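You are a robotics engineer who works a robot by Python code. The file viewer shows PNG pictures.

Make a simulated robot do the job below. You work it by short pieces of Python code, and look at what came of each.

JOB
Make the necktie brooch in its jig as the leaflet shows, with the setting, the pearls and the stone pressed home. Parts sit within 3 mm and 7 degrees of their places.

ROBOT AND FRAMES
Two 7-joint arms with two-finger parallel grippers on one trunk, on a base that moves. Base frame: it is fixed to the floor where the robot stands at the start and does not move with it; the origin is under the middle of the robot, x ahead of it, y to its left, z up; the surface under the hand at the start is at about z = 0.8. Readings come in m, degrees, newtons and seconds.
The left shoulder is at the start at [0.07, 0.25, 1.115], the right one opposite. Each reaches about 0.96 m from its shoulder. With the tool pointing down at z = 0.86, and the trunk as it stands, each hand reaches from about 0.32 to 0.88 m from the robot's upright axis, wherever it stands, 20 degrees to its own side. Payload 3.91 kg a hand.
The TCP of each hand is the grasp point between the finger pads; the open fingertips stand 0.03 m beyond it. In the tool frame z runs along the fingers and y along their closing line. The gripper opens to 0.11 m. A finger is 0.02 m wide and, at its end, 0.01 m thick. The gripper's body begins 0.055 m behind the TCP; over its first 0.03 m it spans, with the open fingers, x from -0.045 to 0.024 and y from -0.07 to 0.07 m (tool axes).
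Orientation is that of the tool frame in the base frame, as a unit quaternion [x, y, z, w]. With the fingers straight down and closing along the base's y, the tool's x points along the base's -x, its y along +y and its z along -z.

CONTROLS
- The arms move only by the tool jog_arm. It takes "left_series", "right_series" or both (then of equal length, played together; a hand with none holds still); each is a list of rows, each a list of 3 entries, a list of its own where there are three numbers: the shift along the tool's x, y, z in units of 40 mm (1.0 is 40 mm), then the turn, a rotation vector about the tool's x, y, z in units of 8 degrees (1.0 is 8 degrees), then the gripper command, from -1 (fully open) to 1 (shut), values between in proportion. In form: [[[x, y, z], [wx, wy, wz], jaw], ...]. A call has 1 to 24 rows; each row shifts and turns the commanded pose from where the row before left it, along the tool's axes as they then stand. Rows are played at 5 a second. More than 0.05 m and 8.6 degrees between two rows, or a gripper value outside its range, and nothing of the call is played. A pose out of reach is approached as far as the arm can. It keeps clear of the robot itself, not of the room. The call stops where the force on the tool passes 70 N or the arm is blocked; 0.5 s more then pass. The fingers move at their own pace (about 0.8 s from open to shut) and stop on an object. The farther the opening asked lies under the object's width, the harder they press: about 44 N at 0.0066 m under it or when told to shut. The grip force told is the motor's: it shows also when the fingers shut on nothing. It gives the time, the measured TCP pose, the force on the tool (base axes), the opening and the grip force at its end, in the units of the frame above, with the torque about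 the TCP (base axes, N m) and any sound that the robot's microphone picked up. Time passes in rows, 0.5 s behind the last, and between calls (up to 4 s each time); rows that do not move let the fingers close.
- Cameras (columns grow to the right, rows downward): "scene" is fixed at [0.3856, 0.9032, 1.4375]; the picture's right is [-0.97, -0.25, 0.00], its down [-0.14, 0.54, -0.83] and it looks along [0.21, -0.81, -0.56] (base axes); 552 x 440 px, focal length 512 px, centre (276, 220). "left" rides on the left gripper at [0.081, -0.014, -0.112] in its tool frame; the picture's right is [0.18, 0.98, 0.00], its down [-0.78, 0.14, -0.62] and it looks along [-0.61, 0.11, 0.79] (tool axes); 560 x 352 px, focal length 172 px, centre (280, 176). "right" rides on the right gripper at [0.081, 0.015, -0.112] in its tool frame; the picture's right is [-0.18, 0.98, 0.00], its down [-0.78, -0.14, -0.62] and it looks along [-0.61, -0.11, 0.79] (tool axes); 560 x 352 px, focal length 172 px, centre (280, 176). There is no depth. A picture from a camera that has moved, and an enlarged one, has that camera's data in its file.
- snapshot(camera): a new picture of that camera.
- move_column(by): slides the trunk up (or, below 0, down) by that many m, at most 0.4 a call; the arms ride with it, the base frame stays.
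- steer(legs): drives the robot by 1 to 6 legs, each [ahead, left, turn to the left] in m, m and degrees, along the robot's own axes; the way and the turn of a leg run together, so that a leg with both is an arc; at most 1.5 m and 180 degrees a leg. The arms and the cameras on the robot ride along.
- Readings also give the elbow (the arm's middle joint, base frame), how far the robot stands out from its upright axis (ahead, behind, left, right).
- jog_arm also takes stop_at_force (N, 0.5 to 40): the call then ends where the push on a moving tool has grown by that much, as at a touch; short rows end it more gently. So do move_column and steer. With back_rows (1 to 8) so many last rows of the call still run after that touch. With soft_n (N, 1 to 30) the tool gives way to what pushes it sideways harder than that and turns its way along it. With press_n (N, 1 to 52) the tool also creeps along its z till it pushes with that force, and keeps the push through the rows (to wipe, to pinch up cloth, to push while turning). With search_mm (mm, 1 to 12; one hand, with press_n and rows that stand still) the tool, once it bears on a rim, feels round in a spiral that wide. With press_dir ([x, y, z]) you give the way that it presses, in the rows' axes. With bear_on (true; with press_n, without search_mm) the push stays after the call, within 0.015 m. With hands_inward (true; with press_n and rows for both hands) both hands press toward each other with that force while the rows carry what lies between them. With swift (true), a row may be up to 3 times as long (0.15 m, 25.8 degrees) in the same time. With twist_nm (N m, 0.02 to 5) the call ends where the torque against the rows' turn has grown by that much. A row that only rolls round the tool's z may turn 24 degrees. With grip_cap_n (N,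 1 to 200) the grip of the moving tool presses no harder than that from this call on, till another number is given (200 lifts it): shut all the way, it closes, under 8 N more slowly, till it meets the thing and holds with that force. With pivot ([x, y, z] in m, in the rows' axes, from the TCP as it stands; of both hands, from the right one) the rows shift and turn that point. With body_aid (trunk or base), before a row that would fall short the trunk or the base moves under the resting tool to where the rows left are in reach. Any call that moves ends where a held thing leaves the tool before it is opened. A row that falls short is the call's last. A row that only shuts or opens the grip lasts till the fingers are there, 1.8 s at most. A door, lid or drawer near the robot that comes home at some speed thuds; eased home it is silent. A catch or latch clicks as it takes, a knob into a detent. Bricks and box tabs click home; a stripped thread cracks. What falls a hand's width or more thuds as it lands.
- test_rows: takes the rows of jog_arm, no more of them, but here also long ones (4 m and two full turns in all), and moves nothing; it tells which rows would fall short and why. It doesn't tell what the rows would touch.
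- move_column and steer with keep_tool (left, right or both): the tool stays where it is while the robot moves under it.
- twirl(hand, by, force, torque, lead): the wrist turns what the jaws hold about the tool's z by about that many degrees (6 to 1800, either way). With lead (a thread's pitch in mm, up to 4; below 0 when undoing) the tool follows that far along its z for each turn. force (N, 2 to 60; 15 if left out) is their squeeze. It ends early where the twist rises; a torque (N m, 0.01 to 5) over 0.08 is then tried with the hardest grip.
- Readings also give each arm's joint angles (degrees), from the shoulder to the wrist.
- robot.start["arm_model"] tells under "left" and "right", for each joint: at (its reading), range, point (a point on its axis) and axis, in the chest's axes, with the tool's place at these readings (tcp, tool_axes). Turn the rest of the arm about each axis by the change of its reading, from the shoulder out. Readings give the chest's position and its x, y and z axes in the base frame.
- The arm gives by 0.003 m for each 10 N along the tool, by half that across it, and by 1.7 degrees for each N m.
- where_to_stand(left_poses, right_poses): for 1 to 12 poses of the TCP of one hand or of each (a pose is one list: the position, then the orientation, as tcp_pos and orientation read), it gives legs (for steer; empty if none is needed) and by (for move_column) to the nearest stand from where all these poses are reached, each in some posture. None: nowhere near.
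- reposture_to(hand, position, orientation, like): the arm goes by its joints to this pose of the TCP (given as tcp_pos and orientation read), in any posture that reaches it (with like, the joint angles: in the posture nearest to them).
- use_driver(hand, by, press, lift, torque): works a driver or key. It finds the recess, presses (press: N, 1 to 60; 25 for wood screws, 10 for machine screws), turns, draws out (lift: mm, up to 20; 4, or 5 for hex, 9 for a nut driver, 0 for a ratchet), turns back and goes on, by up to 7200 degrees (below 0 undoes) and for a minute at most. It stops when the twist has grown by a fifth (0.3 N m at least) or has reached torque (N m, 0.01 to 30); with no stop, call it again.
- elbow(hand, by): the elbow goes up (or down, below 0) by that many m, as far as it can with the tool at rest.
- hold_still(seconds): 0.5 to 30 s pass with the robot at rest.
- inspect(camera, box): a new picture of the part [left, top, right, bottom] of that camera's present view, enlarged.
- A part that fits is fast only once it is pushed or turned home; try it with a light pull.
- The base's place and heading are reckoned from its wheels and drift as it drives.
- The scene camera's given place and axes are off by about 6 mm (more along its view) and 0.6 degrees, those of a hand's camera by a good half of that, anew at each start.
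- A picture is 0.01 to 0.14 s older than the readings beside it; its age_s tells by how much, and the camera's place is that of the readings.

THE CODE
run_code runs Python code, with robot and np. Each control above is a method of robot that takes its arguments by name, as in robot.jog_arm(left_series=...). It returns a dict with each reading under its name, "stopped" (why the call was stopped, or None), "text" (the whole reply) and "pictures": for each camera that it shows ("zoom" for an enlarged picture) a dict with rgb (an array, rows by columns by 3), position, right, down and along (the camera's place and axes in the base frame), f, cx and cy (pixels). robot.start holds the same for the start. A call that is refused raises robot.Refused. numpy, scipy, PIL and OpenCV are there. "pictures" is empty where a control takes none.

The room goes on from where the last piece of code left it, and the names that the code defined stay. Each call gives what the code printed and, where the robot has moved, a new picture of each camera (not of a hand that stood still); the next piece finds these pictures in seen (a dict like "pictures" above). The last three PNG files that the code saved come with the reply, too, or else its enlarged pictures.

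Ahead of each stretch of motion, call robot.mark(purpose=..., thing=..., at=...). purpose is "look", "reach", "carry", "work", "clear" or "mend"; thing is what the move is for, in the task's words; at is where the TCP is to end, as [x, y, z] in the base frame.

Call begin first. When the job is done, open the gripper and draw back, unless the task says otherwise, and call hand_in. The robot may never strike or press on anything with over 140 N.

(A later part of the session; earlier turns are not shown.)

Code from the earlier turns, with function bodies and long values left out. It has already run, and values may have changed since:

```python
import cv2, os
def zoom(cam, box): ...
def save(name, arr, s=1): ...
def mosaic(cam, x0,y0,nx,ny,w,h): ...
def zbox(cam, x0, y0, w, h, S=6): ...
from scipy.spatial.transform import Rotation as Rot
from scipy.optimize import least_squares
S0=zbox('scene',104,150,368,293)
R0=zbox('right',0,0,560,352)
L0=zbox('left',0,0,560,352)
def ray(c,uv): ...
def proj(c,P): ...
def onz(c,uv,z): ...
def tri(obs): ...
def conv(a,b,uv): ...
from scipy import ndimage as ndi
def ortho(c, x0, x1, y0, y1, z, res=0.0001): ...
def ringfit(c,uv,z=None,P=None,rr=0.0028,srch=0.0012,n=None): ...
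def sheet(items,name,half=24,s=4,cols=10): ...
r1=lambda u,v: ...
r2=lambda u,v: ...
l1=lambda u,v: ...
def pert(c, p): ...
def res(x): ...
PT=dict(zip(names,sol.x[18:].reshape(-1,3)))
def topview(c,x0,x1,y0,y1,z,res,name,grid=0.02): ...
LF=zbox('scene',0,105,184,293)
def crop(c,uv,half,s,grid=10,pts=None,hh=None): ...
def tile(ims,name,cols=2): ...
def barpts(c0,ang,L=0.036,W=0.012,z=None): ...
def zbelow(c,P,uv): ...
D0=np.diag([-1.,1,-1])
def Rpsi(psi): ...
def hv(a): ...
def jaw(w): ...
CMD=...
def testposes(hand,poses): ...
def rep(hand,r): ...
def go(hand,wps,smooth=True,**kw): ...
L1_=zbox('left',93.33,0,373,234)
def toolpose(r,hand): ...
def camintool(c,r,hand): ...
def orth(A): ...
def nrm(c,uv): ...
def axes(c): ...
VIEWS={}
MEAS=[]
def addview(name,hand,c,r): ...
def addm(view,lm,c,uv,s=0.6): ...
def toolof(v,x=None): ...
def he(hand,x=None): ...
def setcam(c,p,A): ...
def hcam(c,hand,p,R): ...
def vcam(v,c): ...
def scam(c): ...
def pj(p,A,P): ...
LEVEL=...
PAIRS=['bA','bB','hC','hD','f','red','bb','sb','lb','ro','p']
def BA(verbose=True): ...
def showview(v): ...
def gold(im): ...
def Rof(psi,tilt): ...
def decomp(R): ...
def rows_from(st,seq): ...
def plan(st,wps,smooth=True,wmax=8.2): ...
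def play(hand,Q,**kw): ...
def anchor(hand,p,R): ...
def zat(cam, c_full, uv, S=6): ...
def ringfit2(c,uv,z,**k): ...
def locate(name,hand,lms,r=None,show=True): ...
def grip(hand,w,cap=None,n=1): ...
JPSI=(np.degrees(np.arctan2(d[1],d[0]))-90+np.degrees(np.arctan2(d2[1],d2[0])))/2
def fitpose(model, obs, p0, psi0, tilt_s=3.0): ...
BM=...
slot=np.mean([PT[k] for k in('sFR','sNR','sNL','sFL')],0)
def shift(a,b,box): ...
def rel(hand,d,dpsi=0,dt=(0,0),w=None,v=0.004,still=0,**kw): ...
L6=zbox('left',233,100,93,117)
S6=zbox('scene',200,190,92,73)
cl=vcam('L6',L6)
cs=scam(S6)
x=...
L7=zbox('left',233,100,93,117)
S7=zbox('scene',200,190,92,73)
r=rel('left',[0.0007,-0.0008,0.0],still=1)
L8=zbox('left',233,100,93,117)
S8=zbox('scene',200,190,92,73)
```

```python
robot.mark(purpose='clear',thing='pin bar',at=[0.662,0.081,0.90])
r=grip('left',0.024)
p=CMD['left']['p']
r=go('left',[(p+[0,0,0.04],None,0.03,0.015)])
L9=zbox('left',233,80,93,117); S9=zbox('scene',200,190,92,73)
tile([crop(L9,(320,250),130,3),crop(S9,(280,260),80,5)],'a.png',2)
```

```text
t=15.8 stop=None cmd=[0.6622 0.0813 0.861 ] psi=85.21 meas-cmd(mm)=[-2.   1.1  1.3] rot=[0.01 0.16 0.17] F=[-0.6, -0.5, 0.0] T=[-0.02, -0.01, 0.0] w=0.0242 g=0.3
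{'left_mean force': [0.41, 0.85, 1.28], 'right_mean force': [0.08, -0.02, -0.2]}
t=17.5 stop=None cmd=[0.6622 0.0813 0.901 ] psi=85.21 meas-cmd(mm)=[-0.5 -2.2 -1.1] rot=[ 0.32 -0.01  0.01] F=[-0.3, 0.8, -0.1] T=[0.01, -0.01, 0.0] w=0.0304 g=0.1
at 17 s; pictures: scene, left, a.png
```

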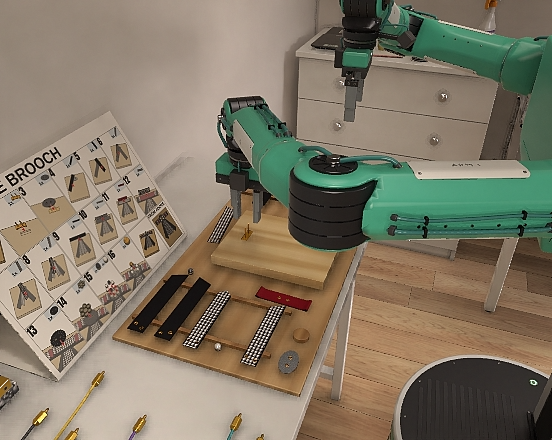

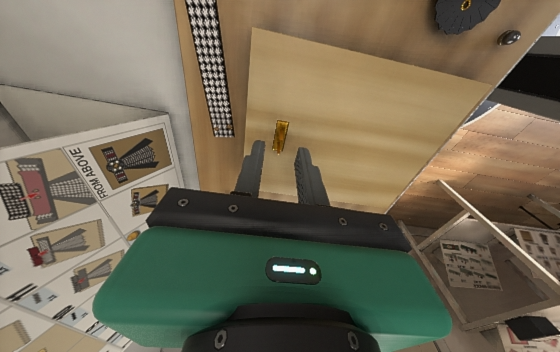

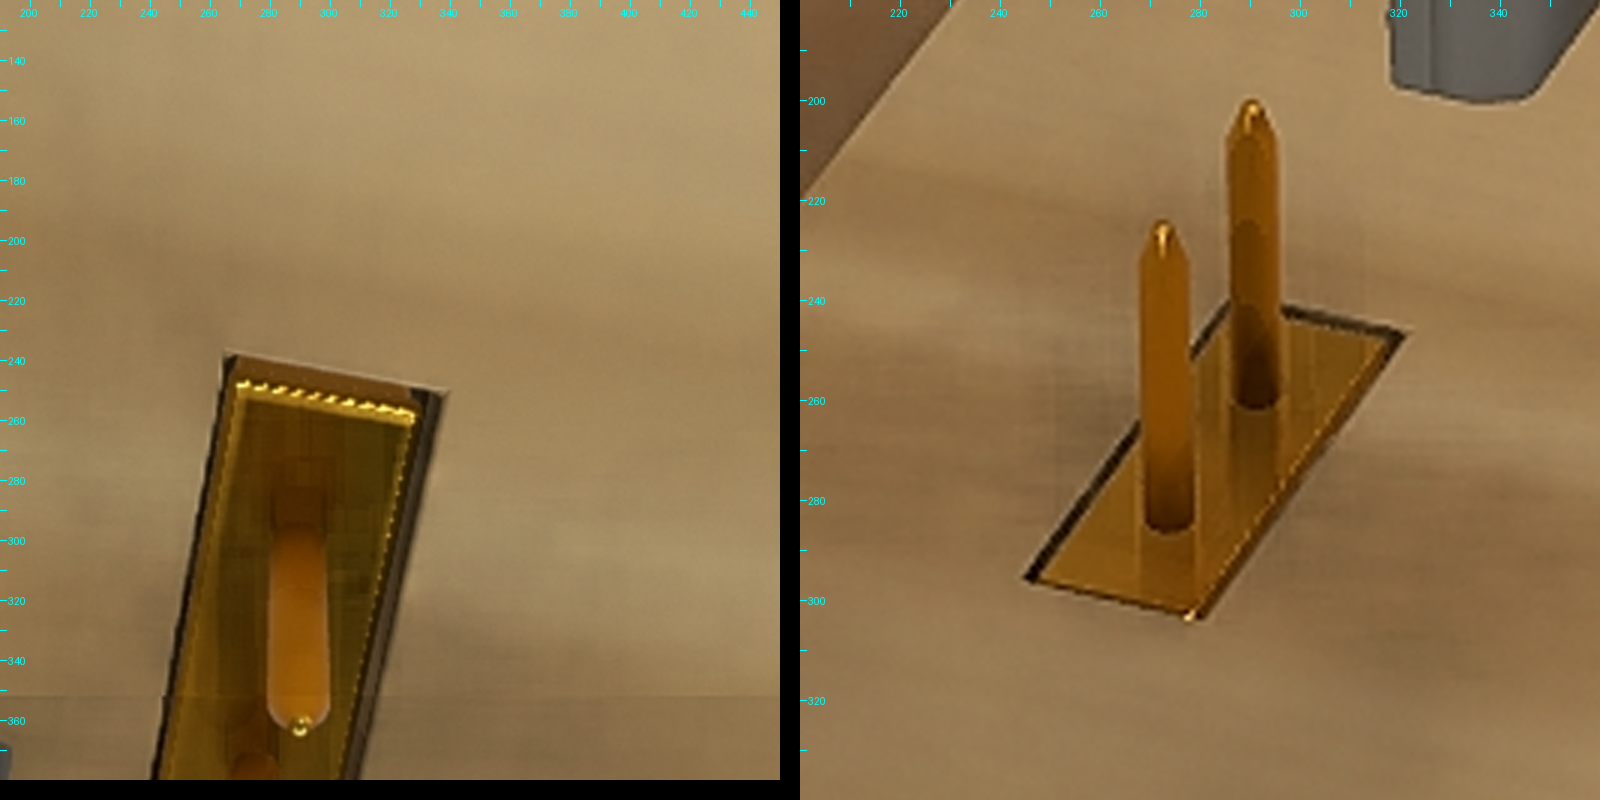

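```python
c0=locate('L9','left',['hE1','hE2','ro1','ro2'],show=True)
addm('L9','sFR',L9,(264.5,237),0.8); addm('L9','sNR',L9,(340,250),0.8)
PT['P1']=slot+[0.0007,0.008,0.025]; PT['P2']=slot+[-0.0007,-0.008,0.025]
addm('S','P1',S9,(272.7,225.3),0.7); addm('S','P2',S9,(290.5,201),0.7); addm('L9','P2',L9,(290.5,362),0.8)
c=vcam('L9',L9); u=proj(c,PT['P1'])
PAIRS.append('P'); LEVEL.append((['P1','P2'],0.0001))
BA(False); showview('L9'); print(PT['P1'],PT['P2'],{k:PT[k] for k in('hE1','hE2','red1','f1','f2','ro1','bA1','bb1')})
LE=zbox('left',160,0,93,175)
cs=scam(S0)
a=topview(vcam('L9',LE),0.69,0.77,-0.055,0.115,0.8101,0.00015,None,0.01)
b=topview(vcam('L1',L1_),0.475,0.525,0.29,0.41,0.8185,0.00015,None,0.01)
tile([a,b],'a.png',1)
tile([crop(S0,(230,1100),40,8),crop(S0,(1100,1345),40,8),crop(S0,(1090,950),40,8),crop(S0,(545,1200),40,8),crop(S0,(930,335),40,8),crop(S0,(1320,455),40,8)],'b.png',3)
```

```text
ro1 out of view
L9 true [0.6617 0.0796 0.9002] -cam [-1.2 -0.3 -0. ] [-0.01  0.02 -0.04] -tcp [-0.   0.5  0.3] -cmd [-0.5 -1.7 -0.8] [ 0.36 -0.03  0.04]
[0.6624 0.0897 0.8551] [0.6612 0.0737 0.8551] {'hE1': array([0.7404, 0.0887, 0.8102]), 'hE2': array([0.725 , 0.0846, 0.8102]), 'red1': array([0.5531, 0.2288, 0.8108]), 'f1': array([0.4986, 0.3681, 0.8187]), 'f2': array([0.4999, 0.384 , 0.8187]), 'ro1': array([ 0.5214, -0.0586,  0.8186]), 'bA1': array([0.7689, 0.3646, 0.8182]), 'bb1': array([ 0.6747, -0.1441,  0.8183])}
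at 17 s; pictures: sheet.png, a.png, b.png
```

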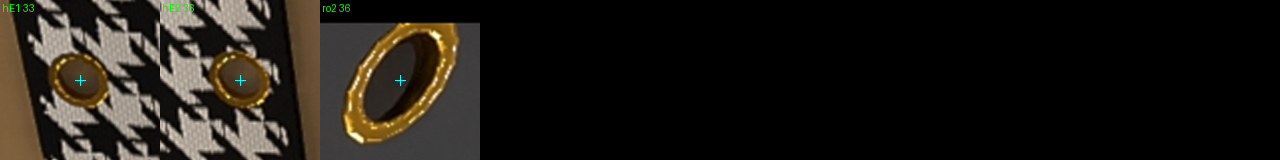

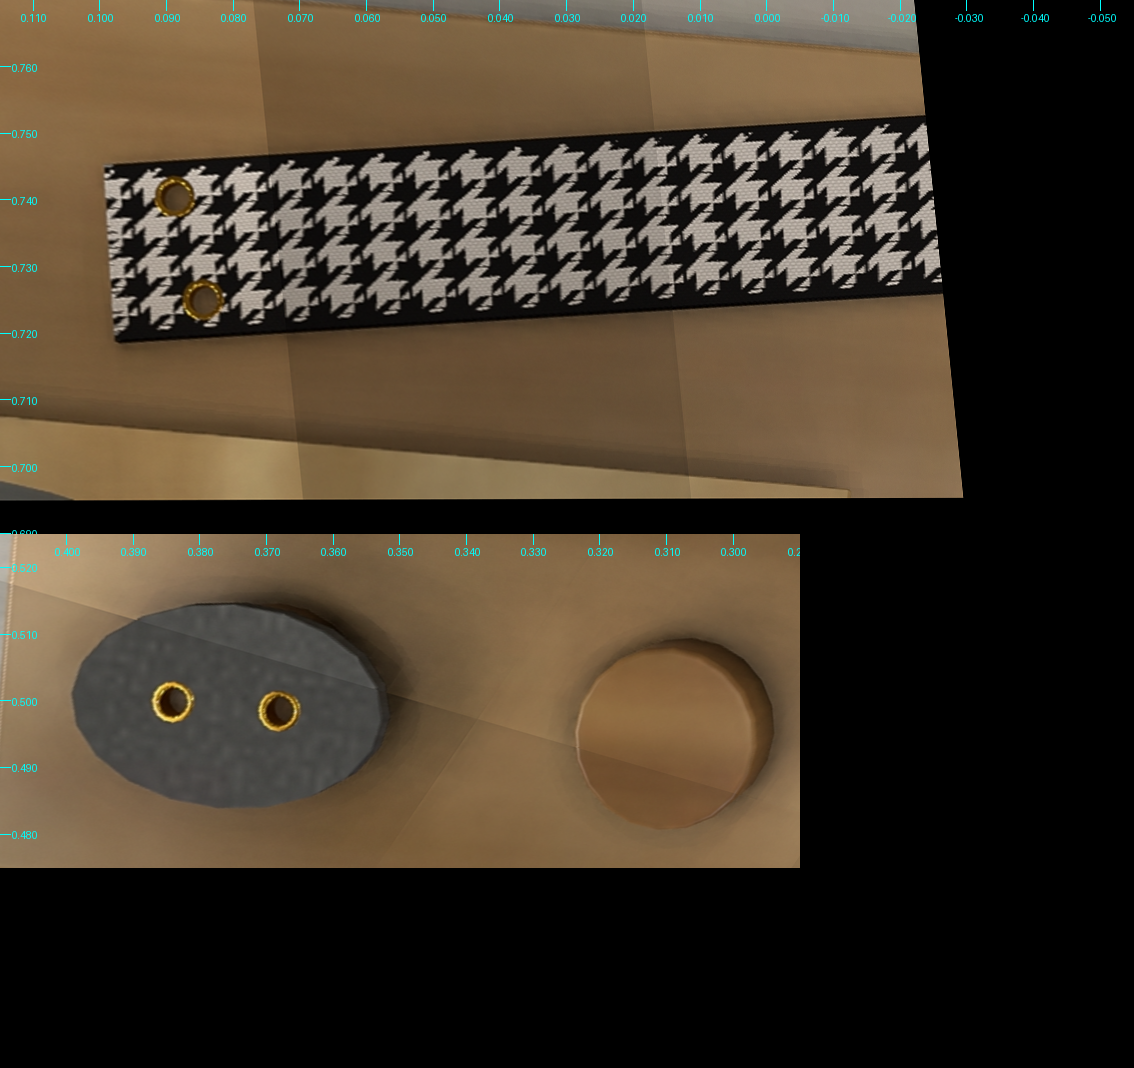

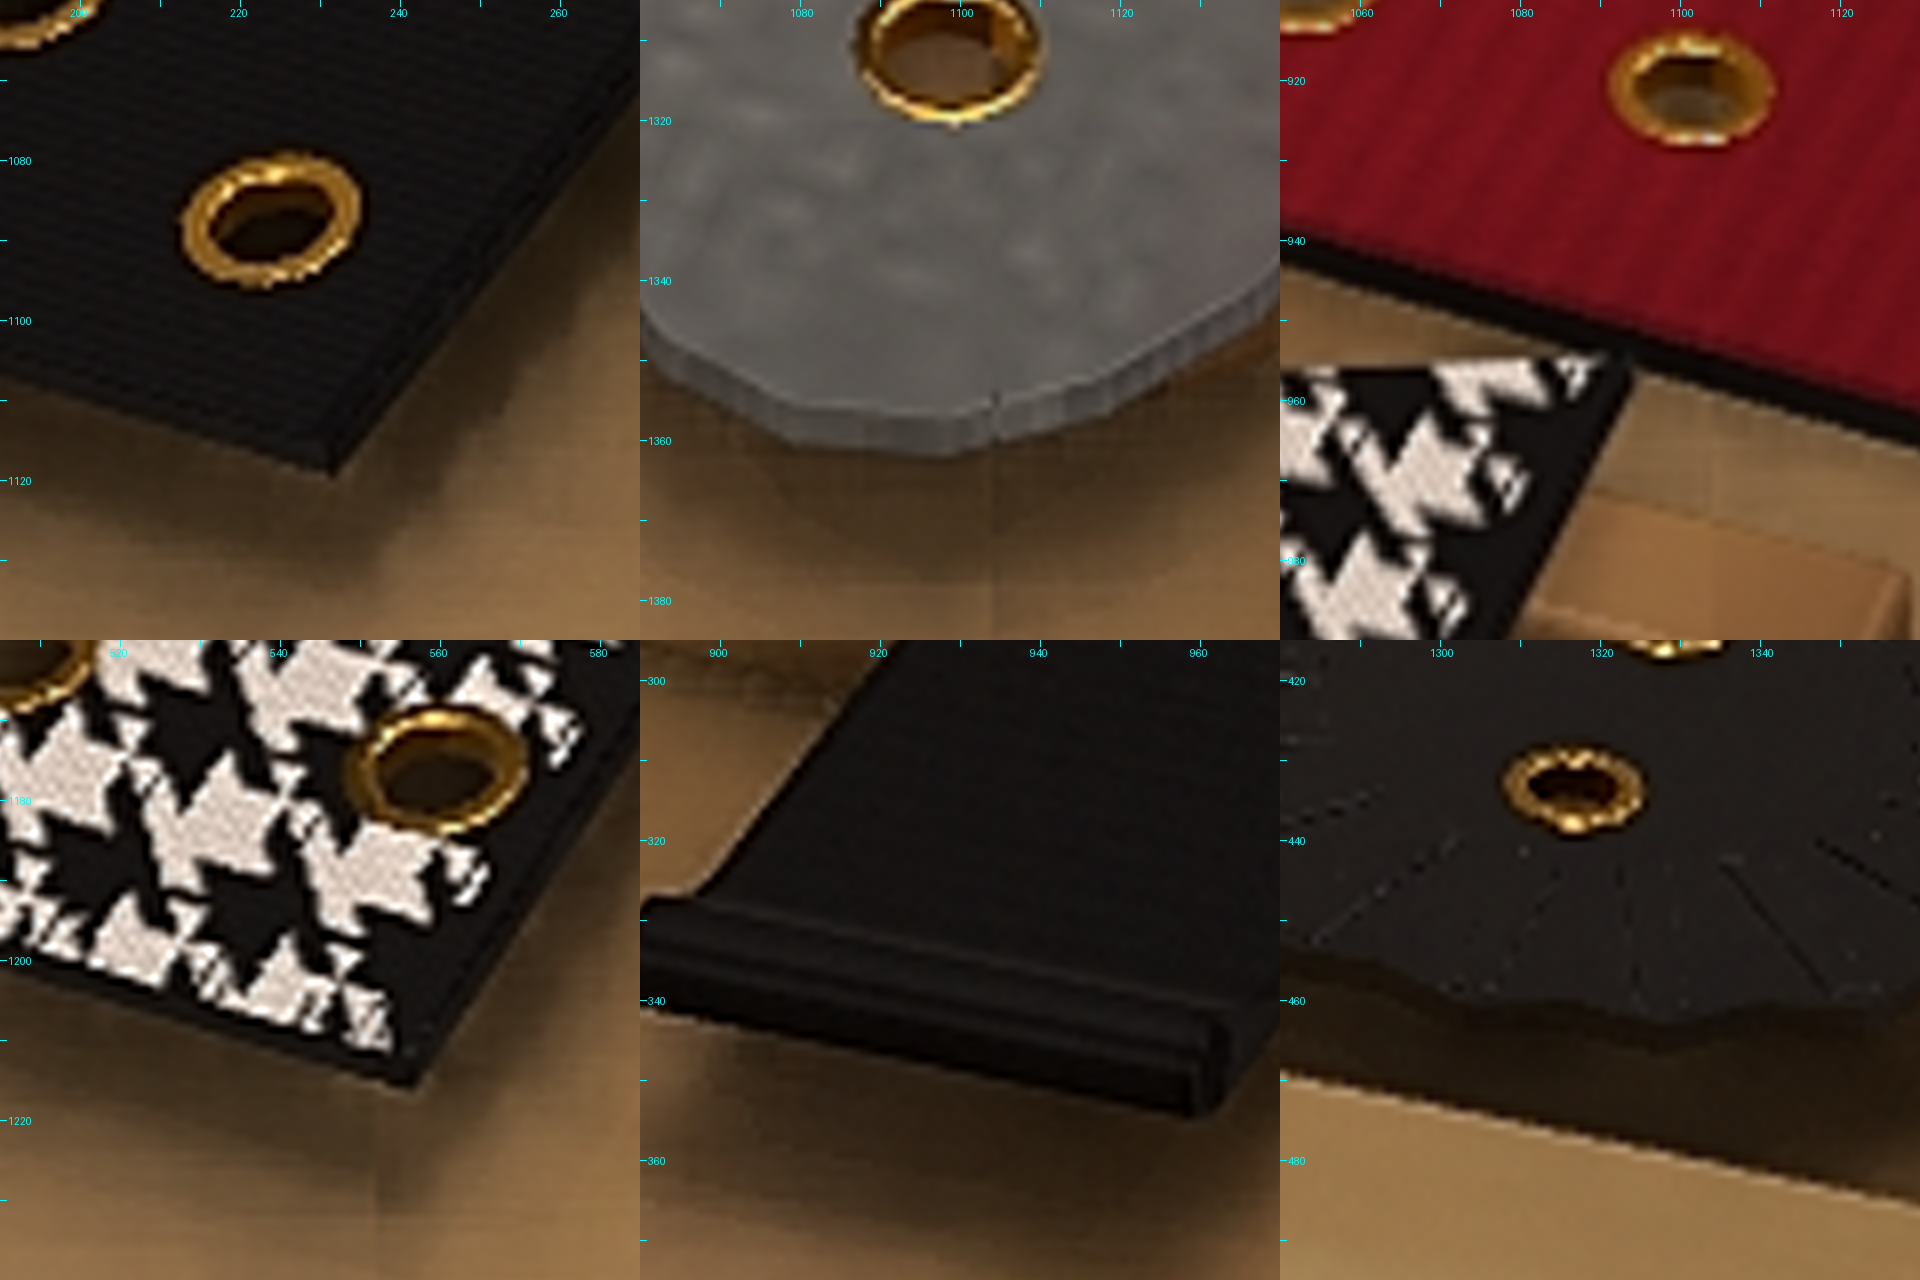

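```python
def blend(hand,view,g=0.5):
    st=CMD[hand]; p,R=toolof(view); psi,t=decomp(R); dpsi=(psi-st['psi']+180)%360-180
    st['p']=st['p']+g*(p-st['p']); st['psi']+=g*dpsi; st['tilt']=st['tilt']+g*(t-st['tilt'])
blend('left','L9')
def head(a,b): d=PT[a]-PT[b]; return np.degrees(np.arctan2(d[1],d[0]))
fc=(PT['f1']+PT['f2'])/2; fpsi=head('f2','f1'); print(fc,fpsi)
tgt=np.array([fc[0],fc[1],0.8454])
robot.mark(purpose='reach',thing='felt oval',at=tgt.tolist())
r=go('left',[(tgt+[0.012,-0.02,0.045],fpsi,0.044,0.036),(tgt+[0,0,0.018],fpsi,0.044,0.02),(tgt,fpsi,0.044,0.007)])
c0=locate('L10','left',['f1','f2','hD1','hD2','hC1','hC2'])
BA(False); showview('L10')
```

```text
[0.4992 0.376  0.8187] 85.51555732798849
t=21.5 stop=None cmd=[0.4992 0.376  0.8454] psi=85.52 meas-cmd(mm)=[-0.2  0.1  2. ] rot=[ 0.16 -0.01 -0.05] F=[-1.0, 1.0, 0.0] T=[0.07, 0.02, 0.04] w=0.0437 g=0.0
L10 true [0.499  0.3755 0.8465] -cam [-0.9 -0.7  0.8] [ 0.05  0.04 -0.11] -tcp [-0.  -0.6 -0.9] -cmd [-0.3 -0.5  1.1] [ 0.08 -0.05 -0.07]
at 21 s; pictures: scene, left, sheet.png
```

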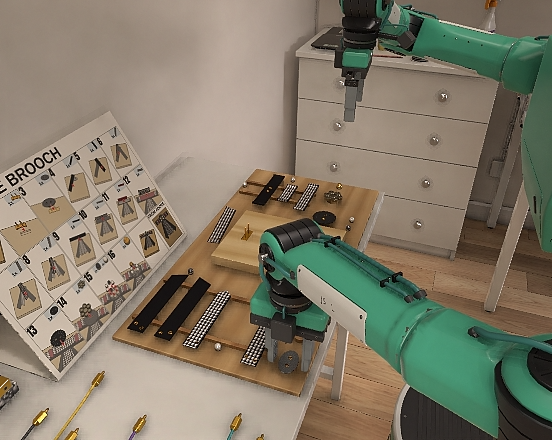

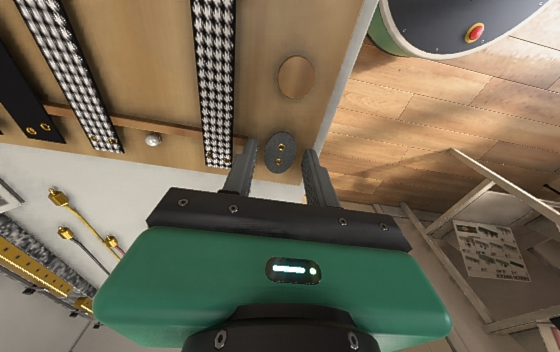

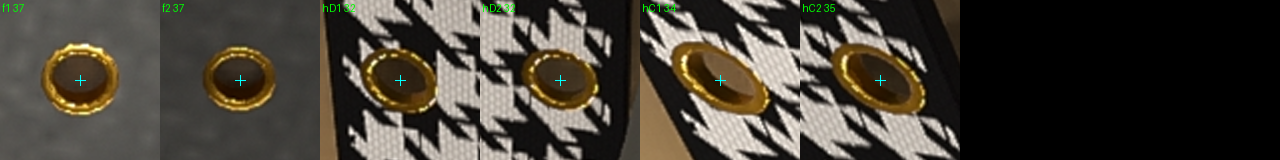

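```python
r=rel('left',[0,0,-0.0008],w=0.044); 
r=grip('left',0.0,14)
def rings_in_tool(hand,pts_tool,z=None):
    # find eyelets of a held part in the hand camera; returns tool-frame points at the given tool z
    c0=robot.snapshot(camera=hand)['pictures'][hand]; out=[];items=[]
    for P in pts_tool:
        ct=hcam(c0,hand,np.zeros(3),D0); Pw=D0@np.array(P)
        zt=zat(hand,c0,proj(ct,Pw)); c=hcam(zt,hand,np.zeros(3),D0)
        u,sc=ringfit2(c,proj(c,Pw),Pw[2],srch=0.003); items.append((zt,u,f'{sc:.0f}'))
        out.append((zt,u,D0@onz(c,u,Pw[2]),sc))
    return out,items
if r['left_gripper_width']>0.02:
    PC=(PT['P1']+PT['P2'])/2; ppsi=head('P1','P2'); print(PC,ppsi)
    robot.mark(purpose='carry',thing='felt oval',at=[float(PC[0]),float(PC[1]),0.862])
    p=CMD['left']['p']
    r=go('left',[(p+[0,0,0.012],None,None,0.008),(p+[0.012,-0.02,0.05],None,None,0.022),([PC[0]-0.006,PC[1]+0.012,0.905],ppsi,None,0.036),([PC[0],PC[1],0.8895],ppsi,None,0.007)])
    o,items=rings_in_tool('left',[(0.008,0,0.027),(-0.008,0,0.027)]); print([(k[2],k[3]) for k in o])
    LA=zbox('left',233,100,93,117); SA=zbox('scene',200,180,92,73)
    tile([crop(LA,(290,330),150,2.6),crop(SA,(280,250),80,4.8)],'a.png',2)
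```

```text
t=22.0 stop=None cmd=[0.4992 0.376  0.8446] psi=85.52 meas-cmd(mm)=[-1.2 -1.1  1.7] rot=[ 0.08 -0.08 -0.14] F=[-1.2, 0.7, 0.9] T=[0.02, 0.01, 0.01] w=0.0437 g=0.0
t=23.6 stop=None cmd=[0.4992 0.376  0.8446] psi=85.52 meas-cmd(mm)=[-0.9 -1.   2.1] rot=[ 0.08 -0.08 -0.14] F=[0.0, 0.3, 0.3] T=[-0.04, -0.01, 0.01] w=0.0296 g=11.0
{'left_mean force': [-0.42, 0.1, 0.43], 'right_mean force': [0.0, 0.0, 0.12]}
[0.6619 0.0818 0.8551] 85.52648935238052
t=27.9 stop=None cmd=[0.6619 0.0818 0.8895] psi=85.53 meas-cmd(mm)=[-1.3 -0.5  1. ] rot=[ 0.08 -0.08 -0.15] F=[0.6, 0.1, 0.0] T=[0.01, -0.01, 0.02] w=0.0296 g=11.3
[(array([0.0064, 0.0001, 0.027 ]), np.float32(36.503277)), (array([-0.0095, -0.    ,  0.027 ]), np.float32(37.68104))]
at 28 s; pictures: scene, left, a.png
```

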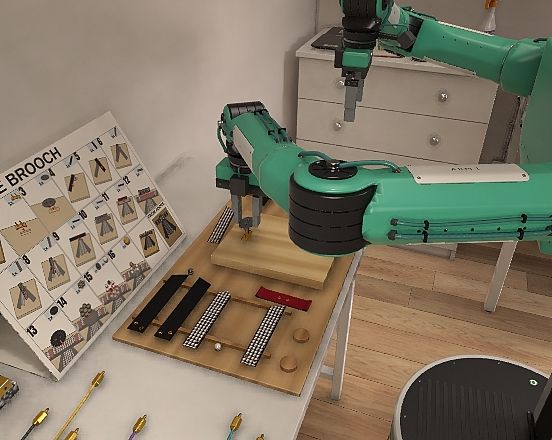

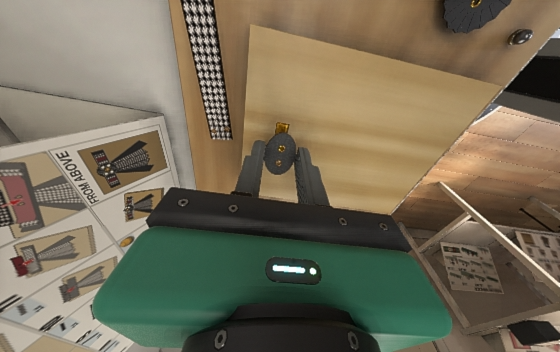

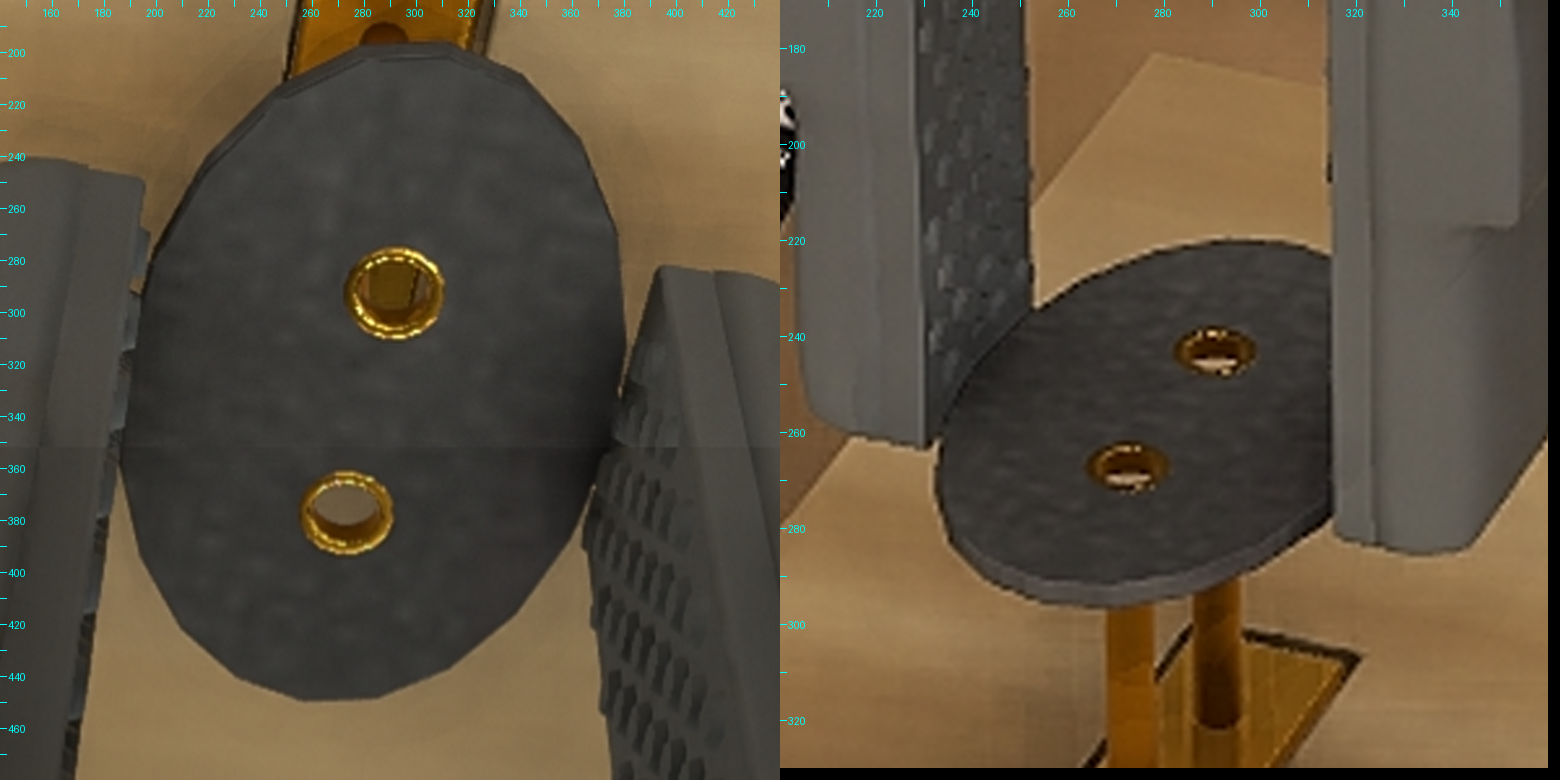

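```python
def pnp(v):
    V=VIEWS[v]; ms=[m for m in MEAS if m[0]==v]; t,A=he(V['hand'])
    rvt=Rot.from_matrix(V['R']@V['Rc'].T).as_rotvec()
    def f(x):
        p,R=toolof(v,x); r=[(pj(p+R@t,R@A,PT[m[1]])-m[2])/m[3] for m in ms]
        return np.concatenate(r+[x[:3]/.001,x[3:]/np.radians(.06),(p-V['p'])/.0008,(x[3:]-rvt)/np.radians(.2)])
    s=least_squares(f,V['x'],x_scale=1e-3,loss='soft_l1',f_scale=1.5); V['x']=s.x
    showview(v); print('   res',np.round(s.fun[:2*len(ms)],1))
SC0=robot.start['pictures']['scene']
def ztile(P): return scam(zat('scene',SC0,proj(scam(SC0),P)))
def held(hand,view,pts_tool,targets=('P1','P2'),scene=True,name='a.png'):
    o,items=rings_in_tool(hand,pts_tool); p,R=toolof(view); out=[]
    zs=ztile(p+R@np.mean([k[2] for k in o],0))
    for (zt,u,Pt,sc),tg in zip(o,targets):
        W=p+R@Pt; c=vcam(view,zt)
        if scene:
            us,ss=ringfit2(zs,proj(zs,W),W[2],srch=0.003); items.append((zs,us,f'S {ss:.0f}'))
            W2,e=tri([(c,u),(zs,us)])
        else: W2,e,ss=W,None,0
        print(tg,'handonly',np.round((W-PT[tg])*1000,2),'tri',np.round((W2-PT[tg])*1000,2),'e',e,'sc',round(float(sc)),round(float(ss)),'tool',np.round(R.T@(W2-p)*1000,2))
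        out.append(W2)
    d=out[0]-out[1]; t=PT[targets[0]]-PT[targets[1]]
    dpsi=np.degrees(np.arctan2(d[1],d[0])-np.arctan2(t[1],t[0])); dpsi=(dpsi+180)%360-180
    off=np.mean(out,0)-np.mean([PT[t_] for t_ in targets],0)
    print('offset mm',np.round(off*1000,2),'dpsi',round(dpsi,2),'len',round(np.linalg.norm(d)*1000,2))
    sheet(items,'sheet2.png',half=40,s=2,cols=8)
    return off,dpsi,out
def loc(name,hand,lms,show=True):
    c0=locate(name,hand,lms,show=show); pnp(name); return c0
c0=loc('L11','left',['hE1','hE2','ro2'])
off,dpsi,W=held('left','L11',[(-0.009,0,0.0275),(0.007,0,0.0275)])
```

```text
ro2 out of view
L11 true [0.6613 0.0813 0.8906] -cam [-0.6 -0.9 -0.5] [ 0.01  0.   -0.01] -tcp [0.7 0.  0.1] -cmd [-0.6 -0.5  1.1] [-0.1 -0.1 -0.1]
   res [-0.  -0.4 -0.   0.2]
P1 handonly [-0.49  1.39  8.02] tri [-0.53  1.25  8.21] e [array([ 0.3, -0.1]), array([-0.1, -0. ])] sc 38 24 tool [-9.76  0.13 27.32]
P2 handonly [-0.63  1.3   8.05] tri [-0.65  1.24  8.14] e [array([ 0.2, -0. ]), array([-0.1, -0. ])] sc 37 24 tool [ 6.26  0.21 27.41]
offset mm [-0.59  1.25  8.18] dpsi -0.42 len 16.02
at 28 s; pictures: sheet.png, sheet2.png
```

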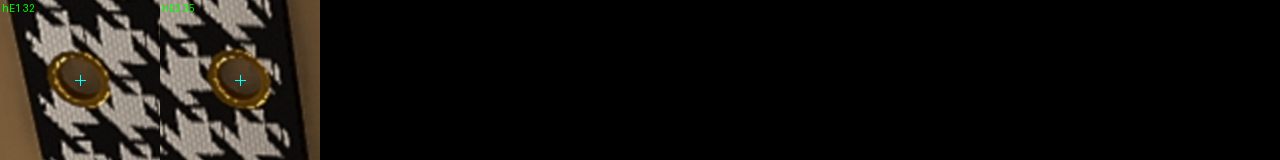

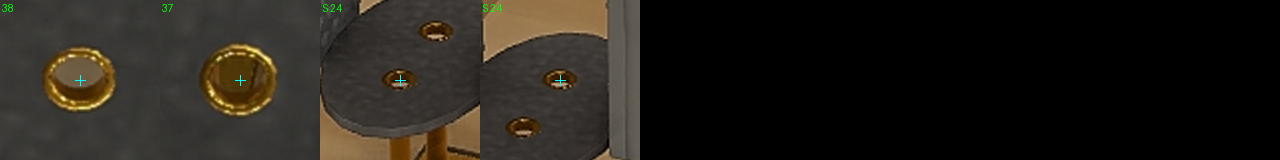

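```python
def thread(hand,off,dpsi,W,view,depth,first=0.003,F=4.0,v=0.003,dt=(0,0)):
    st=CMD[hand]; p,R=toolof(view); m=np.mean(W,0)-p
    Rz=Rot.from_rotvec(np.radians([dt[0],dt[1],-dpsi])).as_matrix()
    d=-off-(Rz@m-m); d[2]=0
    t=st['tilt']+np.array(dt)
    Q=plan(st,[(st['p']+d+[0,0,-first],st['psi']-dpsi,None,0.002,t),(st['p']+d+[0,0,-depth],None,None,v,t)],False)
    return play(hand,Q,stop_at_force=F)
r=thread('left',off,dpsi,W,'L11',0.0302)
c0=loc('L12','left',['hE1','hE2'],False)
LA=zbox('left',233,100,93,117); SA=zbox('scene',200,190,92,73)
tile([crop(LA,(290,330),150,2.6),crop(SA,(280,250),80,4.8)],'a.png',2)
```

```text
t=30.4 stop=None cmd=[0.6625 0.0805 0.8593] psi=85.94 meas-cmd(mm)=[-1.4 -0.9  2.3] rot=[-0.08 -0.08 -0.08] F=[-0.5, -0.2, 0.8] T=[-0.01, 0.01, -0.01] w=0.0296 g=12.1
L12 true [0.6621 0.0791 0.8618] -cam [-1.1 -0.5 -0.7] [-0.   -0.01 -0.01] -tcp [ 1.  -0.5  0.2] -cmd [-0.4 -1.4  2.5] [-0.09  0.01 -0.01]
   res [-0.3 -0.1  0.3 -0. ]
at 30 s; pictures: scene, left, a.png
```

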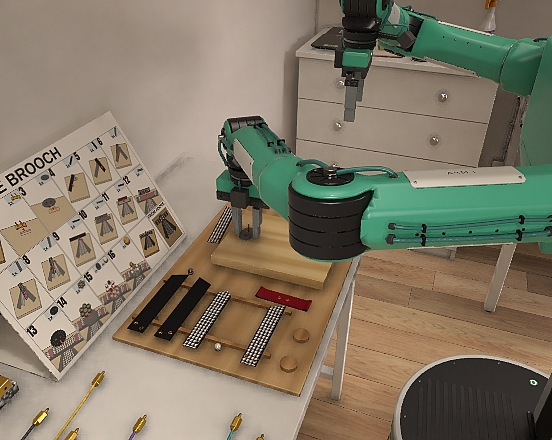

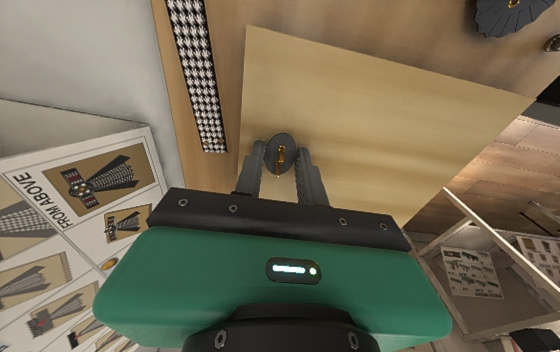

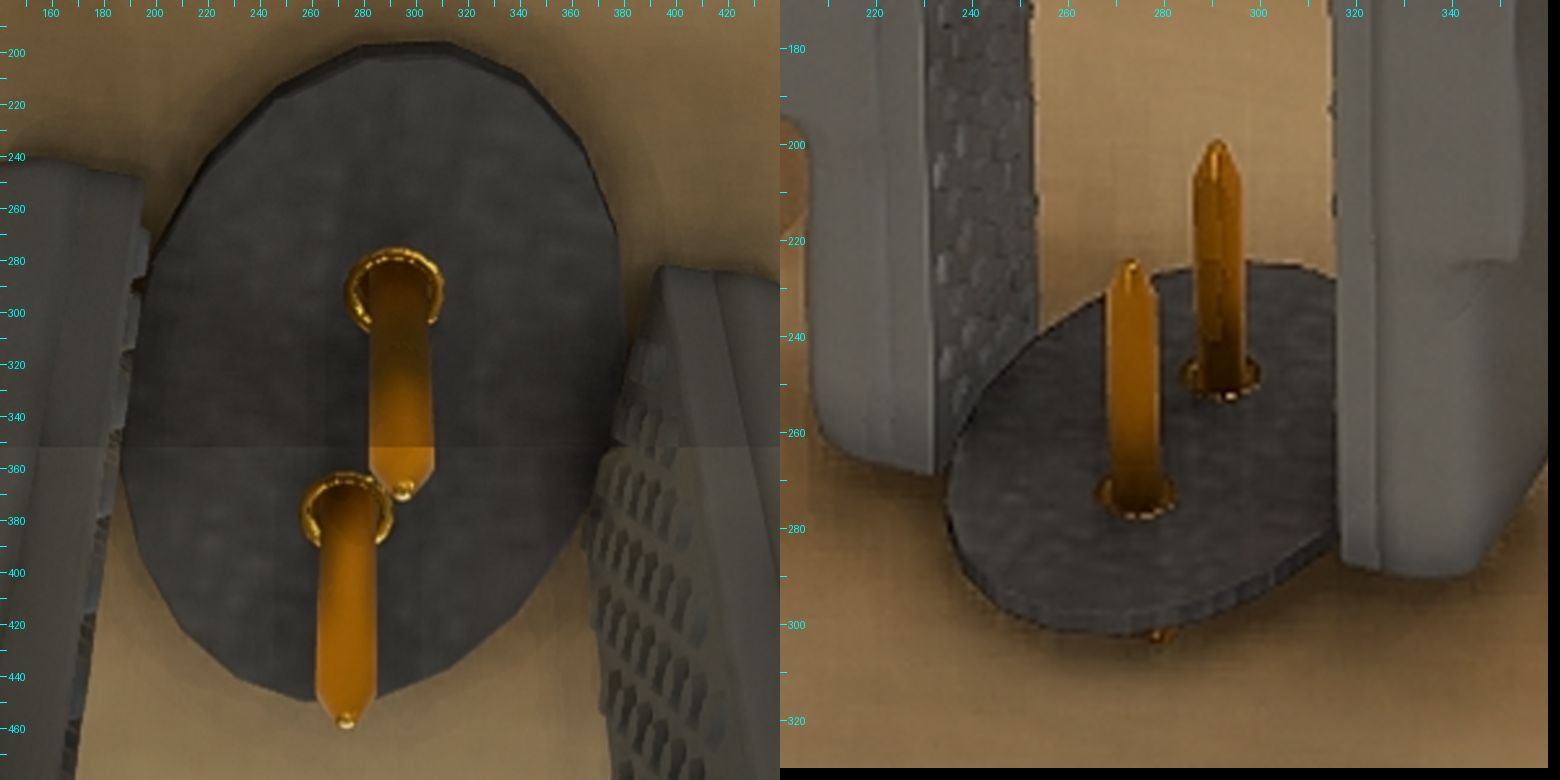

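```python
def edgefit(c,origin,psi,s0,s1,half,z,srch=0.003,res=0.0001,dark=True):
    # ribbon edges at +-half from the line through origin with heading psi; returns centre offset, heading, width
    a=hv(psi);b=hv(psi+90); ss=np.arange(s0,s1,0.001); out=[]
    for sg in(-1,1):
        ts=sg*(half+np.arange(srch,-srch,-res))
        P=np.array([origin[0],origin[1],z])+ss[:,None,None]*a+ts[None,:,None]*b
        uv=proj(c,P); im=cv2.remap(c['rgb'],(uv[...,0]-.5).astype(np.float32),(uv[...,1]-.5).astype(np.float32),cv2.INTER_LINEAR).astype(float)
        g=im[...,0]-im[...,2]; g=ndi.gaussian_filter1d(g,1.5,axis=1); dg=np.diff(g,axis=1); k=dg.argmin(1); t=(ts[k]+ts[k+1])/2
        co=np.polyfit(ss,t,1)
        for it in range(4):
            e=t-np.polyval(co,ss); m=np.abs(e)<max(2*np.median(np.abs(e))*1.5,1e-4); co=np.polyfit(ss[m],t[m],1)
        out.append(co)
    out=np.array(out); sm=(s0+s1)/2
    return dict(off=np.round([np.polyval(o,sm)*1000 for o in out],2),ang=np.round(psi+np.degrees(out[:,0]),2))
for n,hw in(('bA',.015),('bB',.015),('hC',.013),('hD',.013)):
    m=(PT[n+'1']+PT[n+'2'])/2
    print(n,m,'line',round(head(n+'1',n+'2'),2))
    for c in (scam(S0),vcam('L0',L0),vcam('R0',R0)): print('   ',edgefit(c,m,-95,0.025,0.105,hw,m[2]-0.0003))
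m=(PT['hE1']+PT['hE2'])/2; print('hE',m,head('hE1','hE2'),edgefit(vcam('L9',LE),m,-86.7,0.0,0.1,.013,m[2]-.0003),edgefit(scam(S0),m,-86.7,0.0,0.1,.013,m[2]-.0003))
for n,hw in(('bb',.015),('lb',.014),('sb',.013)):
    m=(PT[n+'1']+PT[n+'2'])/2
    print(n,m,'line',round(head(n+'1',n+'2'),2))
    for c in (scam(S0),vcam('R0',R0)): print('   ',edgefit(c,m,-95,-0.03 if n=='sb' else -0.05,0.03 if n=='sb' else 0.05,hw,m[2]-0.0003))
print(JPSI,head('P1','P2'))
```

```text
bA [0.7621 0.3687 0.8182] line -29.93
    {'off': array([-15.74,  15.27]), 'ang': array([-95.01, -94.95])}
    {'off': array([-16.27,  14.66]), 'ang': array([-95.08, -94.71])}
    {'off': array([-16.11,  15.07]), 'ang': array([-94.8 , -95.04])}
bB [0.7115 0.3722 0.8182] line 19.21
    {'off': array([-16.35,  14.58]), 'ang': array([-95.59, -95.56])}
    {'off': array([-16.76,  14.03]), 'ang': array([-95.62, -95.54])}
    {'off': array([-16.53,  14.38]), 'ang': array([-95.45, -95.59])}
hC [0.6603 0.3776 0.8182] line -4.87
    {'off': array([-13.67,  13.58]), 'ang': array([-94.94, -94.98])}
    {'off': array([-13.93,  13.31]), 'ang': array([-94.77, -94.8 ])}
    {'off': array([-13.75,  13.46]), 'ang': array([-94.96, -94.99])}
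hD [0.5584 0.3862 0.8183] line -16.77
    {'off': array([-13.43,  13.6 ]), 'ang': array([-94.91, -94.93])}
    {'off': array([-13.46,  13.5 ]), 'ang': array([-94.9 , -94.91])}
    {'off': array([-13.29,  13.58]), 'ang': array([-94.9 , -94.93])}
hE [0.7328 0.0867 0.8102] 15.009033470854245 {'off': array([-13.31,  13.55]), 'ang': array([-86.61, -86.56])} {'off': array([-13.82,  13.33]), 'ang': array([-86.65, -86.65])}
bb [ 0.6754 -0.1361  0.8183] line -95.03
    {'off': array([-16.12,  14.99]), 'ang': array([-94.94, -94.97])}
    {'off': array([-15.99,  15.35]), 'ang': array([-94.87, -94.9 ])}
lb [ 0.5799 -0.1277  0.8182] line -95.89
    {'off': array([-14.24,  13.11]), 'ang': array([-94.98, -94.97])}
    {'off': array([-14.06,  13.31]), 'ang': array([-94.97, -94.94])}
sb [ 0.6277 -0.1318  0.8182] line -95.7
    {'off': array([-14.35,  13.17]), 'ang': array([-94.88, -94.96])}
    {'off': array([-14.21,  13.44]), 'ang': array([-94.98, -94.95])}
-4.893957604744392 85.52648935238052
at 30 s; pictures: none, as the robot has not moved
```

```python
cS=scam(LF)
print('leaflet bottom corners',onz(cS,(355,1655),0.801),onz(cS,(1104+25,800),0.801))
A=onz(cS,(355,1655),0.801);B=onz(cS,(1129,800),0.801); e=(B-A)/np.linalg.norm(B-A)
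d=ray(cS,(660,35)); t=((B-cS['position'])@e)/(d@e); print('top corner',cS['position']+t*d)
TAIL={'bB':dict(psi=84.45,off=-0.00095,put=-25,w=.030),'bA':dict(psi=85.0,off=-0.0003,put=25,w=.030),'hE':dict(psi=93.4,off=0,put=-12,w=.026),'hD':dict(psi=85.1,off=0,put=12,w=.026),'hC':dict(psi=85.05,off=0,put=0,w=.026)}
GD=0.042
def tailgrasp(n):
    T=TAIL[n]; m=(PT[n+'1']+PT[n+'2'])/2
    g=m-GD*hv(T['psi'])+T['off']*hv(T['psi']-90); g[2]=m[2]+0.03-0.0028
    return g,T['psi']
blend('left','L12',0.65)
robot.mark(purpose='clear',thing='felt oval',at=[0.662,0.08,0.90])
r=grip('left',0.039)
g,psi=tailgrasp('bB'); print(g)
robot.mark(purpose='reach',thing='left black tail',at=g.tolist())
p=CMD['left']['p']
r=go('left',[(p+[0,0,0.038],None,0.039,0.014),(p+[0.004,0.02,0.048],None,0.039,0.025),(g+[-0.004,-0.02,0.05],psi,0.039,0.036),(g+[0,0,0.02],psi,0.039,0.02),(g,psi,0.039,0.007)])
c0=loc('L13','left',['bB1','bB2','bA1','bA2','hC1','hC2'])
SA=zbox('scene',200,190,92,73); tile([crop(SA,(280,250),80,4.8)],'a.png',1)
```

```text
leaflet bottom corners [0.8336 0.4939 0.801 ] [0.7942 0.0881 0.801 ]
top corner [0.9419 0.0738 1.0683]
t=31.0 stop=None cmd=[0.6622 0.0796 0.8609] psi=85.93 meas-cmd(mm)=[-1.2  0.4  0.7] rot=[-0.08 -0.08 -0.07] F=[-0.2, 0.2, -0.1] T=[0.03, 0.02, -0.01] w=0.0384 g=0.0
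{'left_mean force': [0.04, 0.02, -0.21], 'right_mean force': [0.1, 0.34, 0.19]}
[0.7065 0.3305 0.8454]
t=34.9 stop=None cmd=[0.7065 0.3305 0.8454] psi=84.45 meas-cmd(mm)=[-0.5  0.9  0.1] rot=[ 0.17  0.15 -0.04] F=[-0.3, 0.4, -1.0] T=[0.03, -0.01, -0.01] w=0.0384 g=0.1
L13 true [0.7065 0.3316 0.8454] -cam [ 0.8 -0.1  0.4] [-0.    0.02 -0.02] -tcp [ 0.5  0.2 -0.1] -cmd [-0.   1.1 -0.1] [ 0.23  0.13 -0.13]
   res [ 0.1  0.7 -0.5  0.6  0.1 -1.8]
at 35 s; pictures: scene, left, sheet.png, a.png
```

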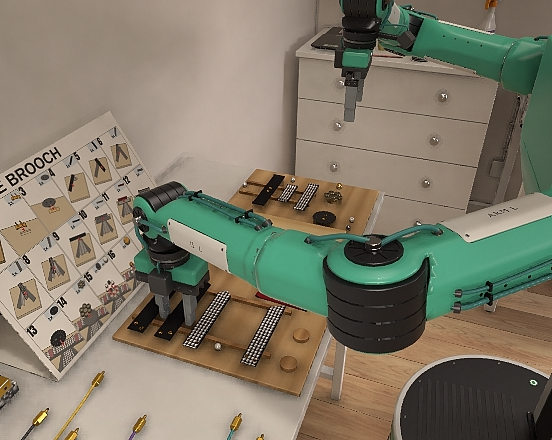

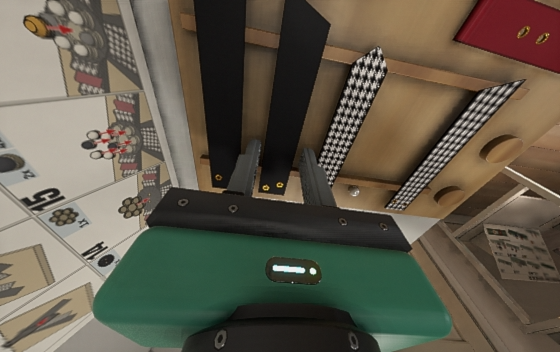

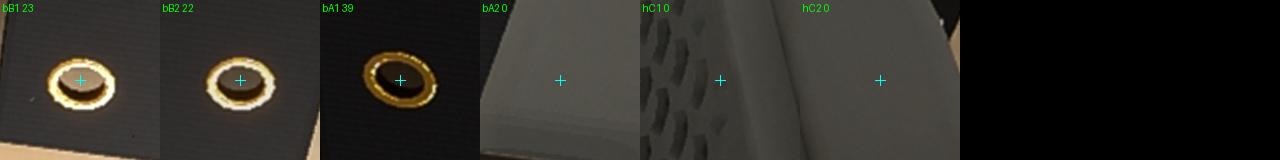

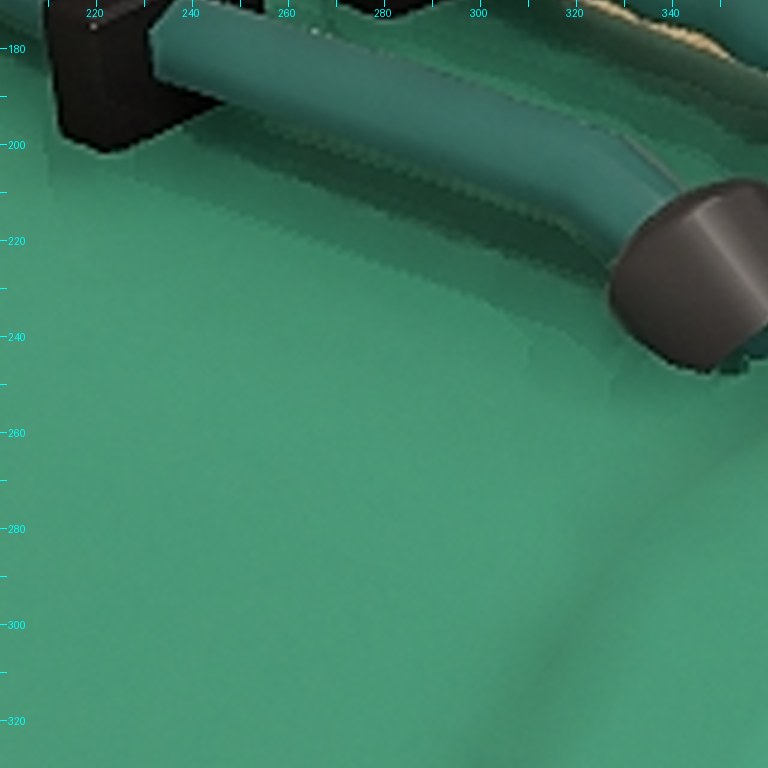

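```python
def gold(im):
    im=im.astype(float); return np.clip(np.minimum(im[...,0],im[...,1]*1.25)-1.12*im[...,2],0,None)
def intool(view,names):
    p,R=toolof(view); return [R.T@(PT[n]-p) for n in names]
def carry_to_posts(hand,thing,Et,psi,lift=0.905,hover=0.007,via=None):
    st=CMD[hand]; m=np.mean(Et,0); PC=(PT['P1']+PT['P2'])/2
    tgt=PC+[0,0,hover]-Rpsi(psi)@m
    robot.mark(purpose='carry',thing=thing,at=[float(tgt[0]),float(tgt[1]),float(tgt[2]-0.025)])
    p=st['p'].copy(); d=tgt-p; d[2]=0; L=np.linalg.norm(d); u=d/L; dp=psi-st['psi']
    wps=[(p+[0,0,0.014],None,None,0.008),(np.r_[(p+u*0.02)[:2],lift-0.008],st['psi']+dp*0.1,None,0.025)]
    wps+=[(np.r_[(tgt-u*0.008)[:2],lift],psi-dp*0.02,None,0.036),(tgt,psi,None,0.007)]
    return go(hand,wps)
Et=intool('L13',['bB1','bB2']); print(Et)
r=grip('left',0.0,16)
o,items=rings_in_tool('left',Et); Et=[k[2] for k in o]; print(Et,[k[3] for k in o])
if abs(r['left_gripper_width']-0.03)<0.003:
    r=carry_to_posts('left','left black tail',Et,JPSI-25)
    c0=loc('L14','left',['hE1','hE2','red1','red2','ro1','ro2','bb1','bb2'])
    off,dpsi,W=held('left','L14',Et,targets=('P2','P1'))
    LA=zbox('left',233,130,93,117); SA=zbox('scene',200,180,92,73)
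    tile([crop(LA,(250,330),150,2.6),crop(SA,(280,250),80,4.8)],'a.png',2)
```

```text
[array([-0.0442, -0.0083,  0.0273]), array([-0.0374,  0.0062,  0.0273])]
t=36.7 stop=None cmd=[0.7065 0.3305 0.8454] psi=84.45 meas-cmd(mm)=[-0.1  0.5  0.2] rot=[ 0.25  0.07 -0.04] F=[0.5, 0.3, 0.2] T=[-0.03, -0.03, 0.03] w=0.0292 g=12.5
{'left_mean force': [-0.13, 0.17, -0.05], 'right_mean force': [-0.17, 0.16, 0.11]}
[array([-0.0444, -0.0072,  0.0273]), array([-0.0374,  0.0074,  0.0273])] [np.float32(25.569838), np.float32(23.085169)]
t=42.0 stop=None cmd=[0.6263 0.1021 0.8894] psi=-29.89 meas-cmd(mm)=[ 0.3 -0.2 -1. ] rot=[ 0.19 -0.17  0.1 ] F=[-0.7, 0.3, 0.0] T=[0.0, -0.03, -0.02] w=0.0292 g=13.6
red1 out of view
red2 out of view
L14 true [0.6267 0.1024 0.8883] -cam [ 0.3 -0.8 -0.5] [ 0.06 -0.    0.01] -tcp [ 0.1  0.5 -0.1] -cmd [ 0.3  0.4 -1.1] [ 0.3  -0.06  0.08]
   res [-0.5  0.7 -0.2  0.2 -0.1 -0.3 -0.3 -0.   0.4 -0.7  1.3  0.2]
P2 handonly [0.92 0.4  5.81] tri [ 1.98 -0.03  5.52] e [array([0.1, 3.6]), array([1.2, 1.5])] sc 40 1 tool [-46.02  -6.85  27.57]
P1 handonly [1.09 0.48 5.88] tri [-0.13  0.9   7.46] e [array([0. , 0.4]), array([0.1, 0.1])] sc 40 35 tool [-36.87   7.38  25.72]
offset mm [0.92 0.43 6.49] dpsi 7.4 len 17.01
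at 42 s; pictures: scene, left, sheet.png, sheet2.png, a.png
```

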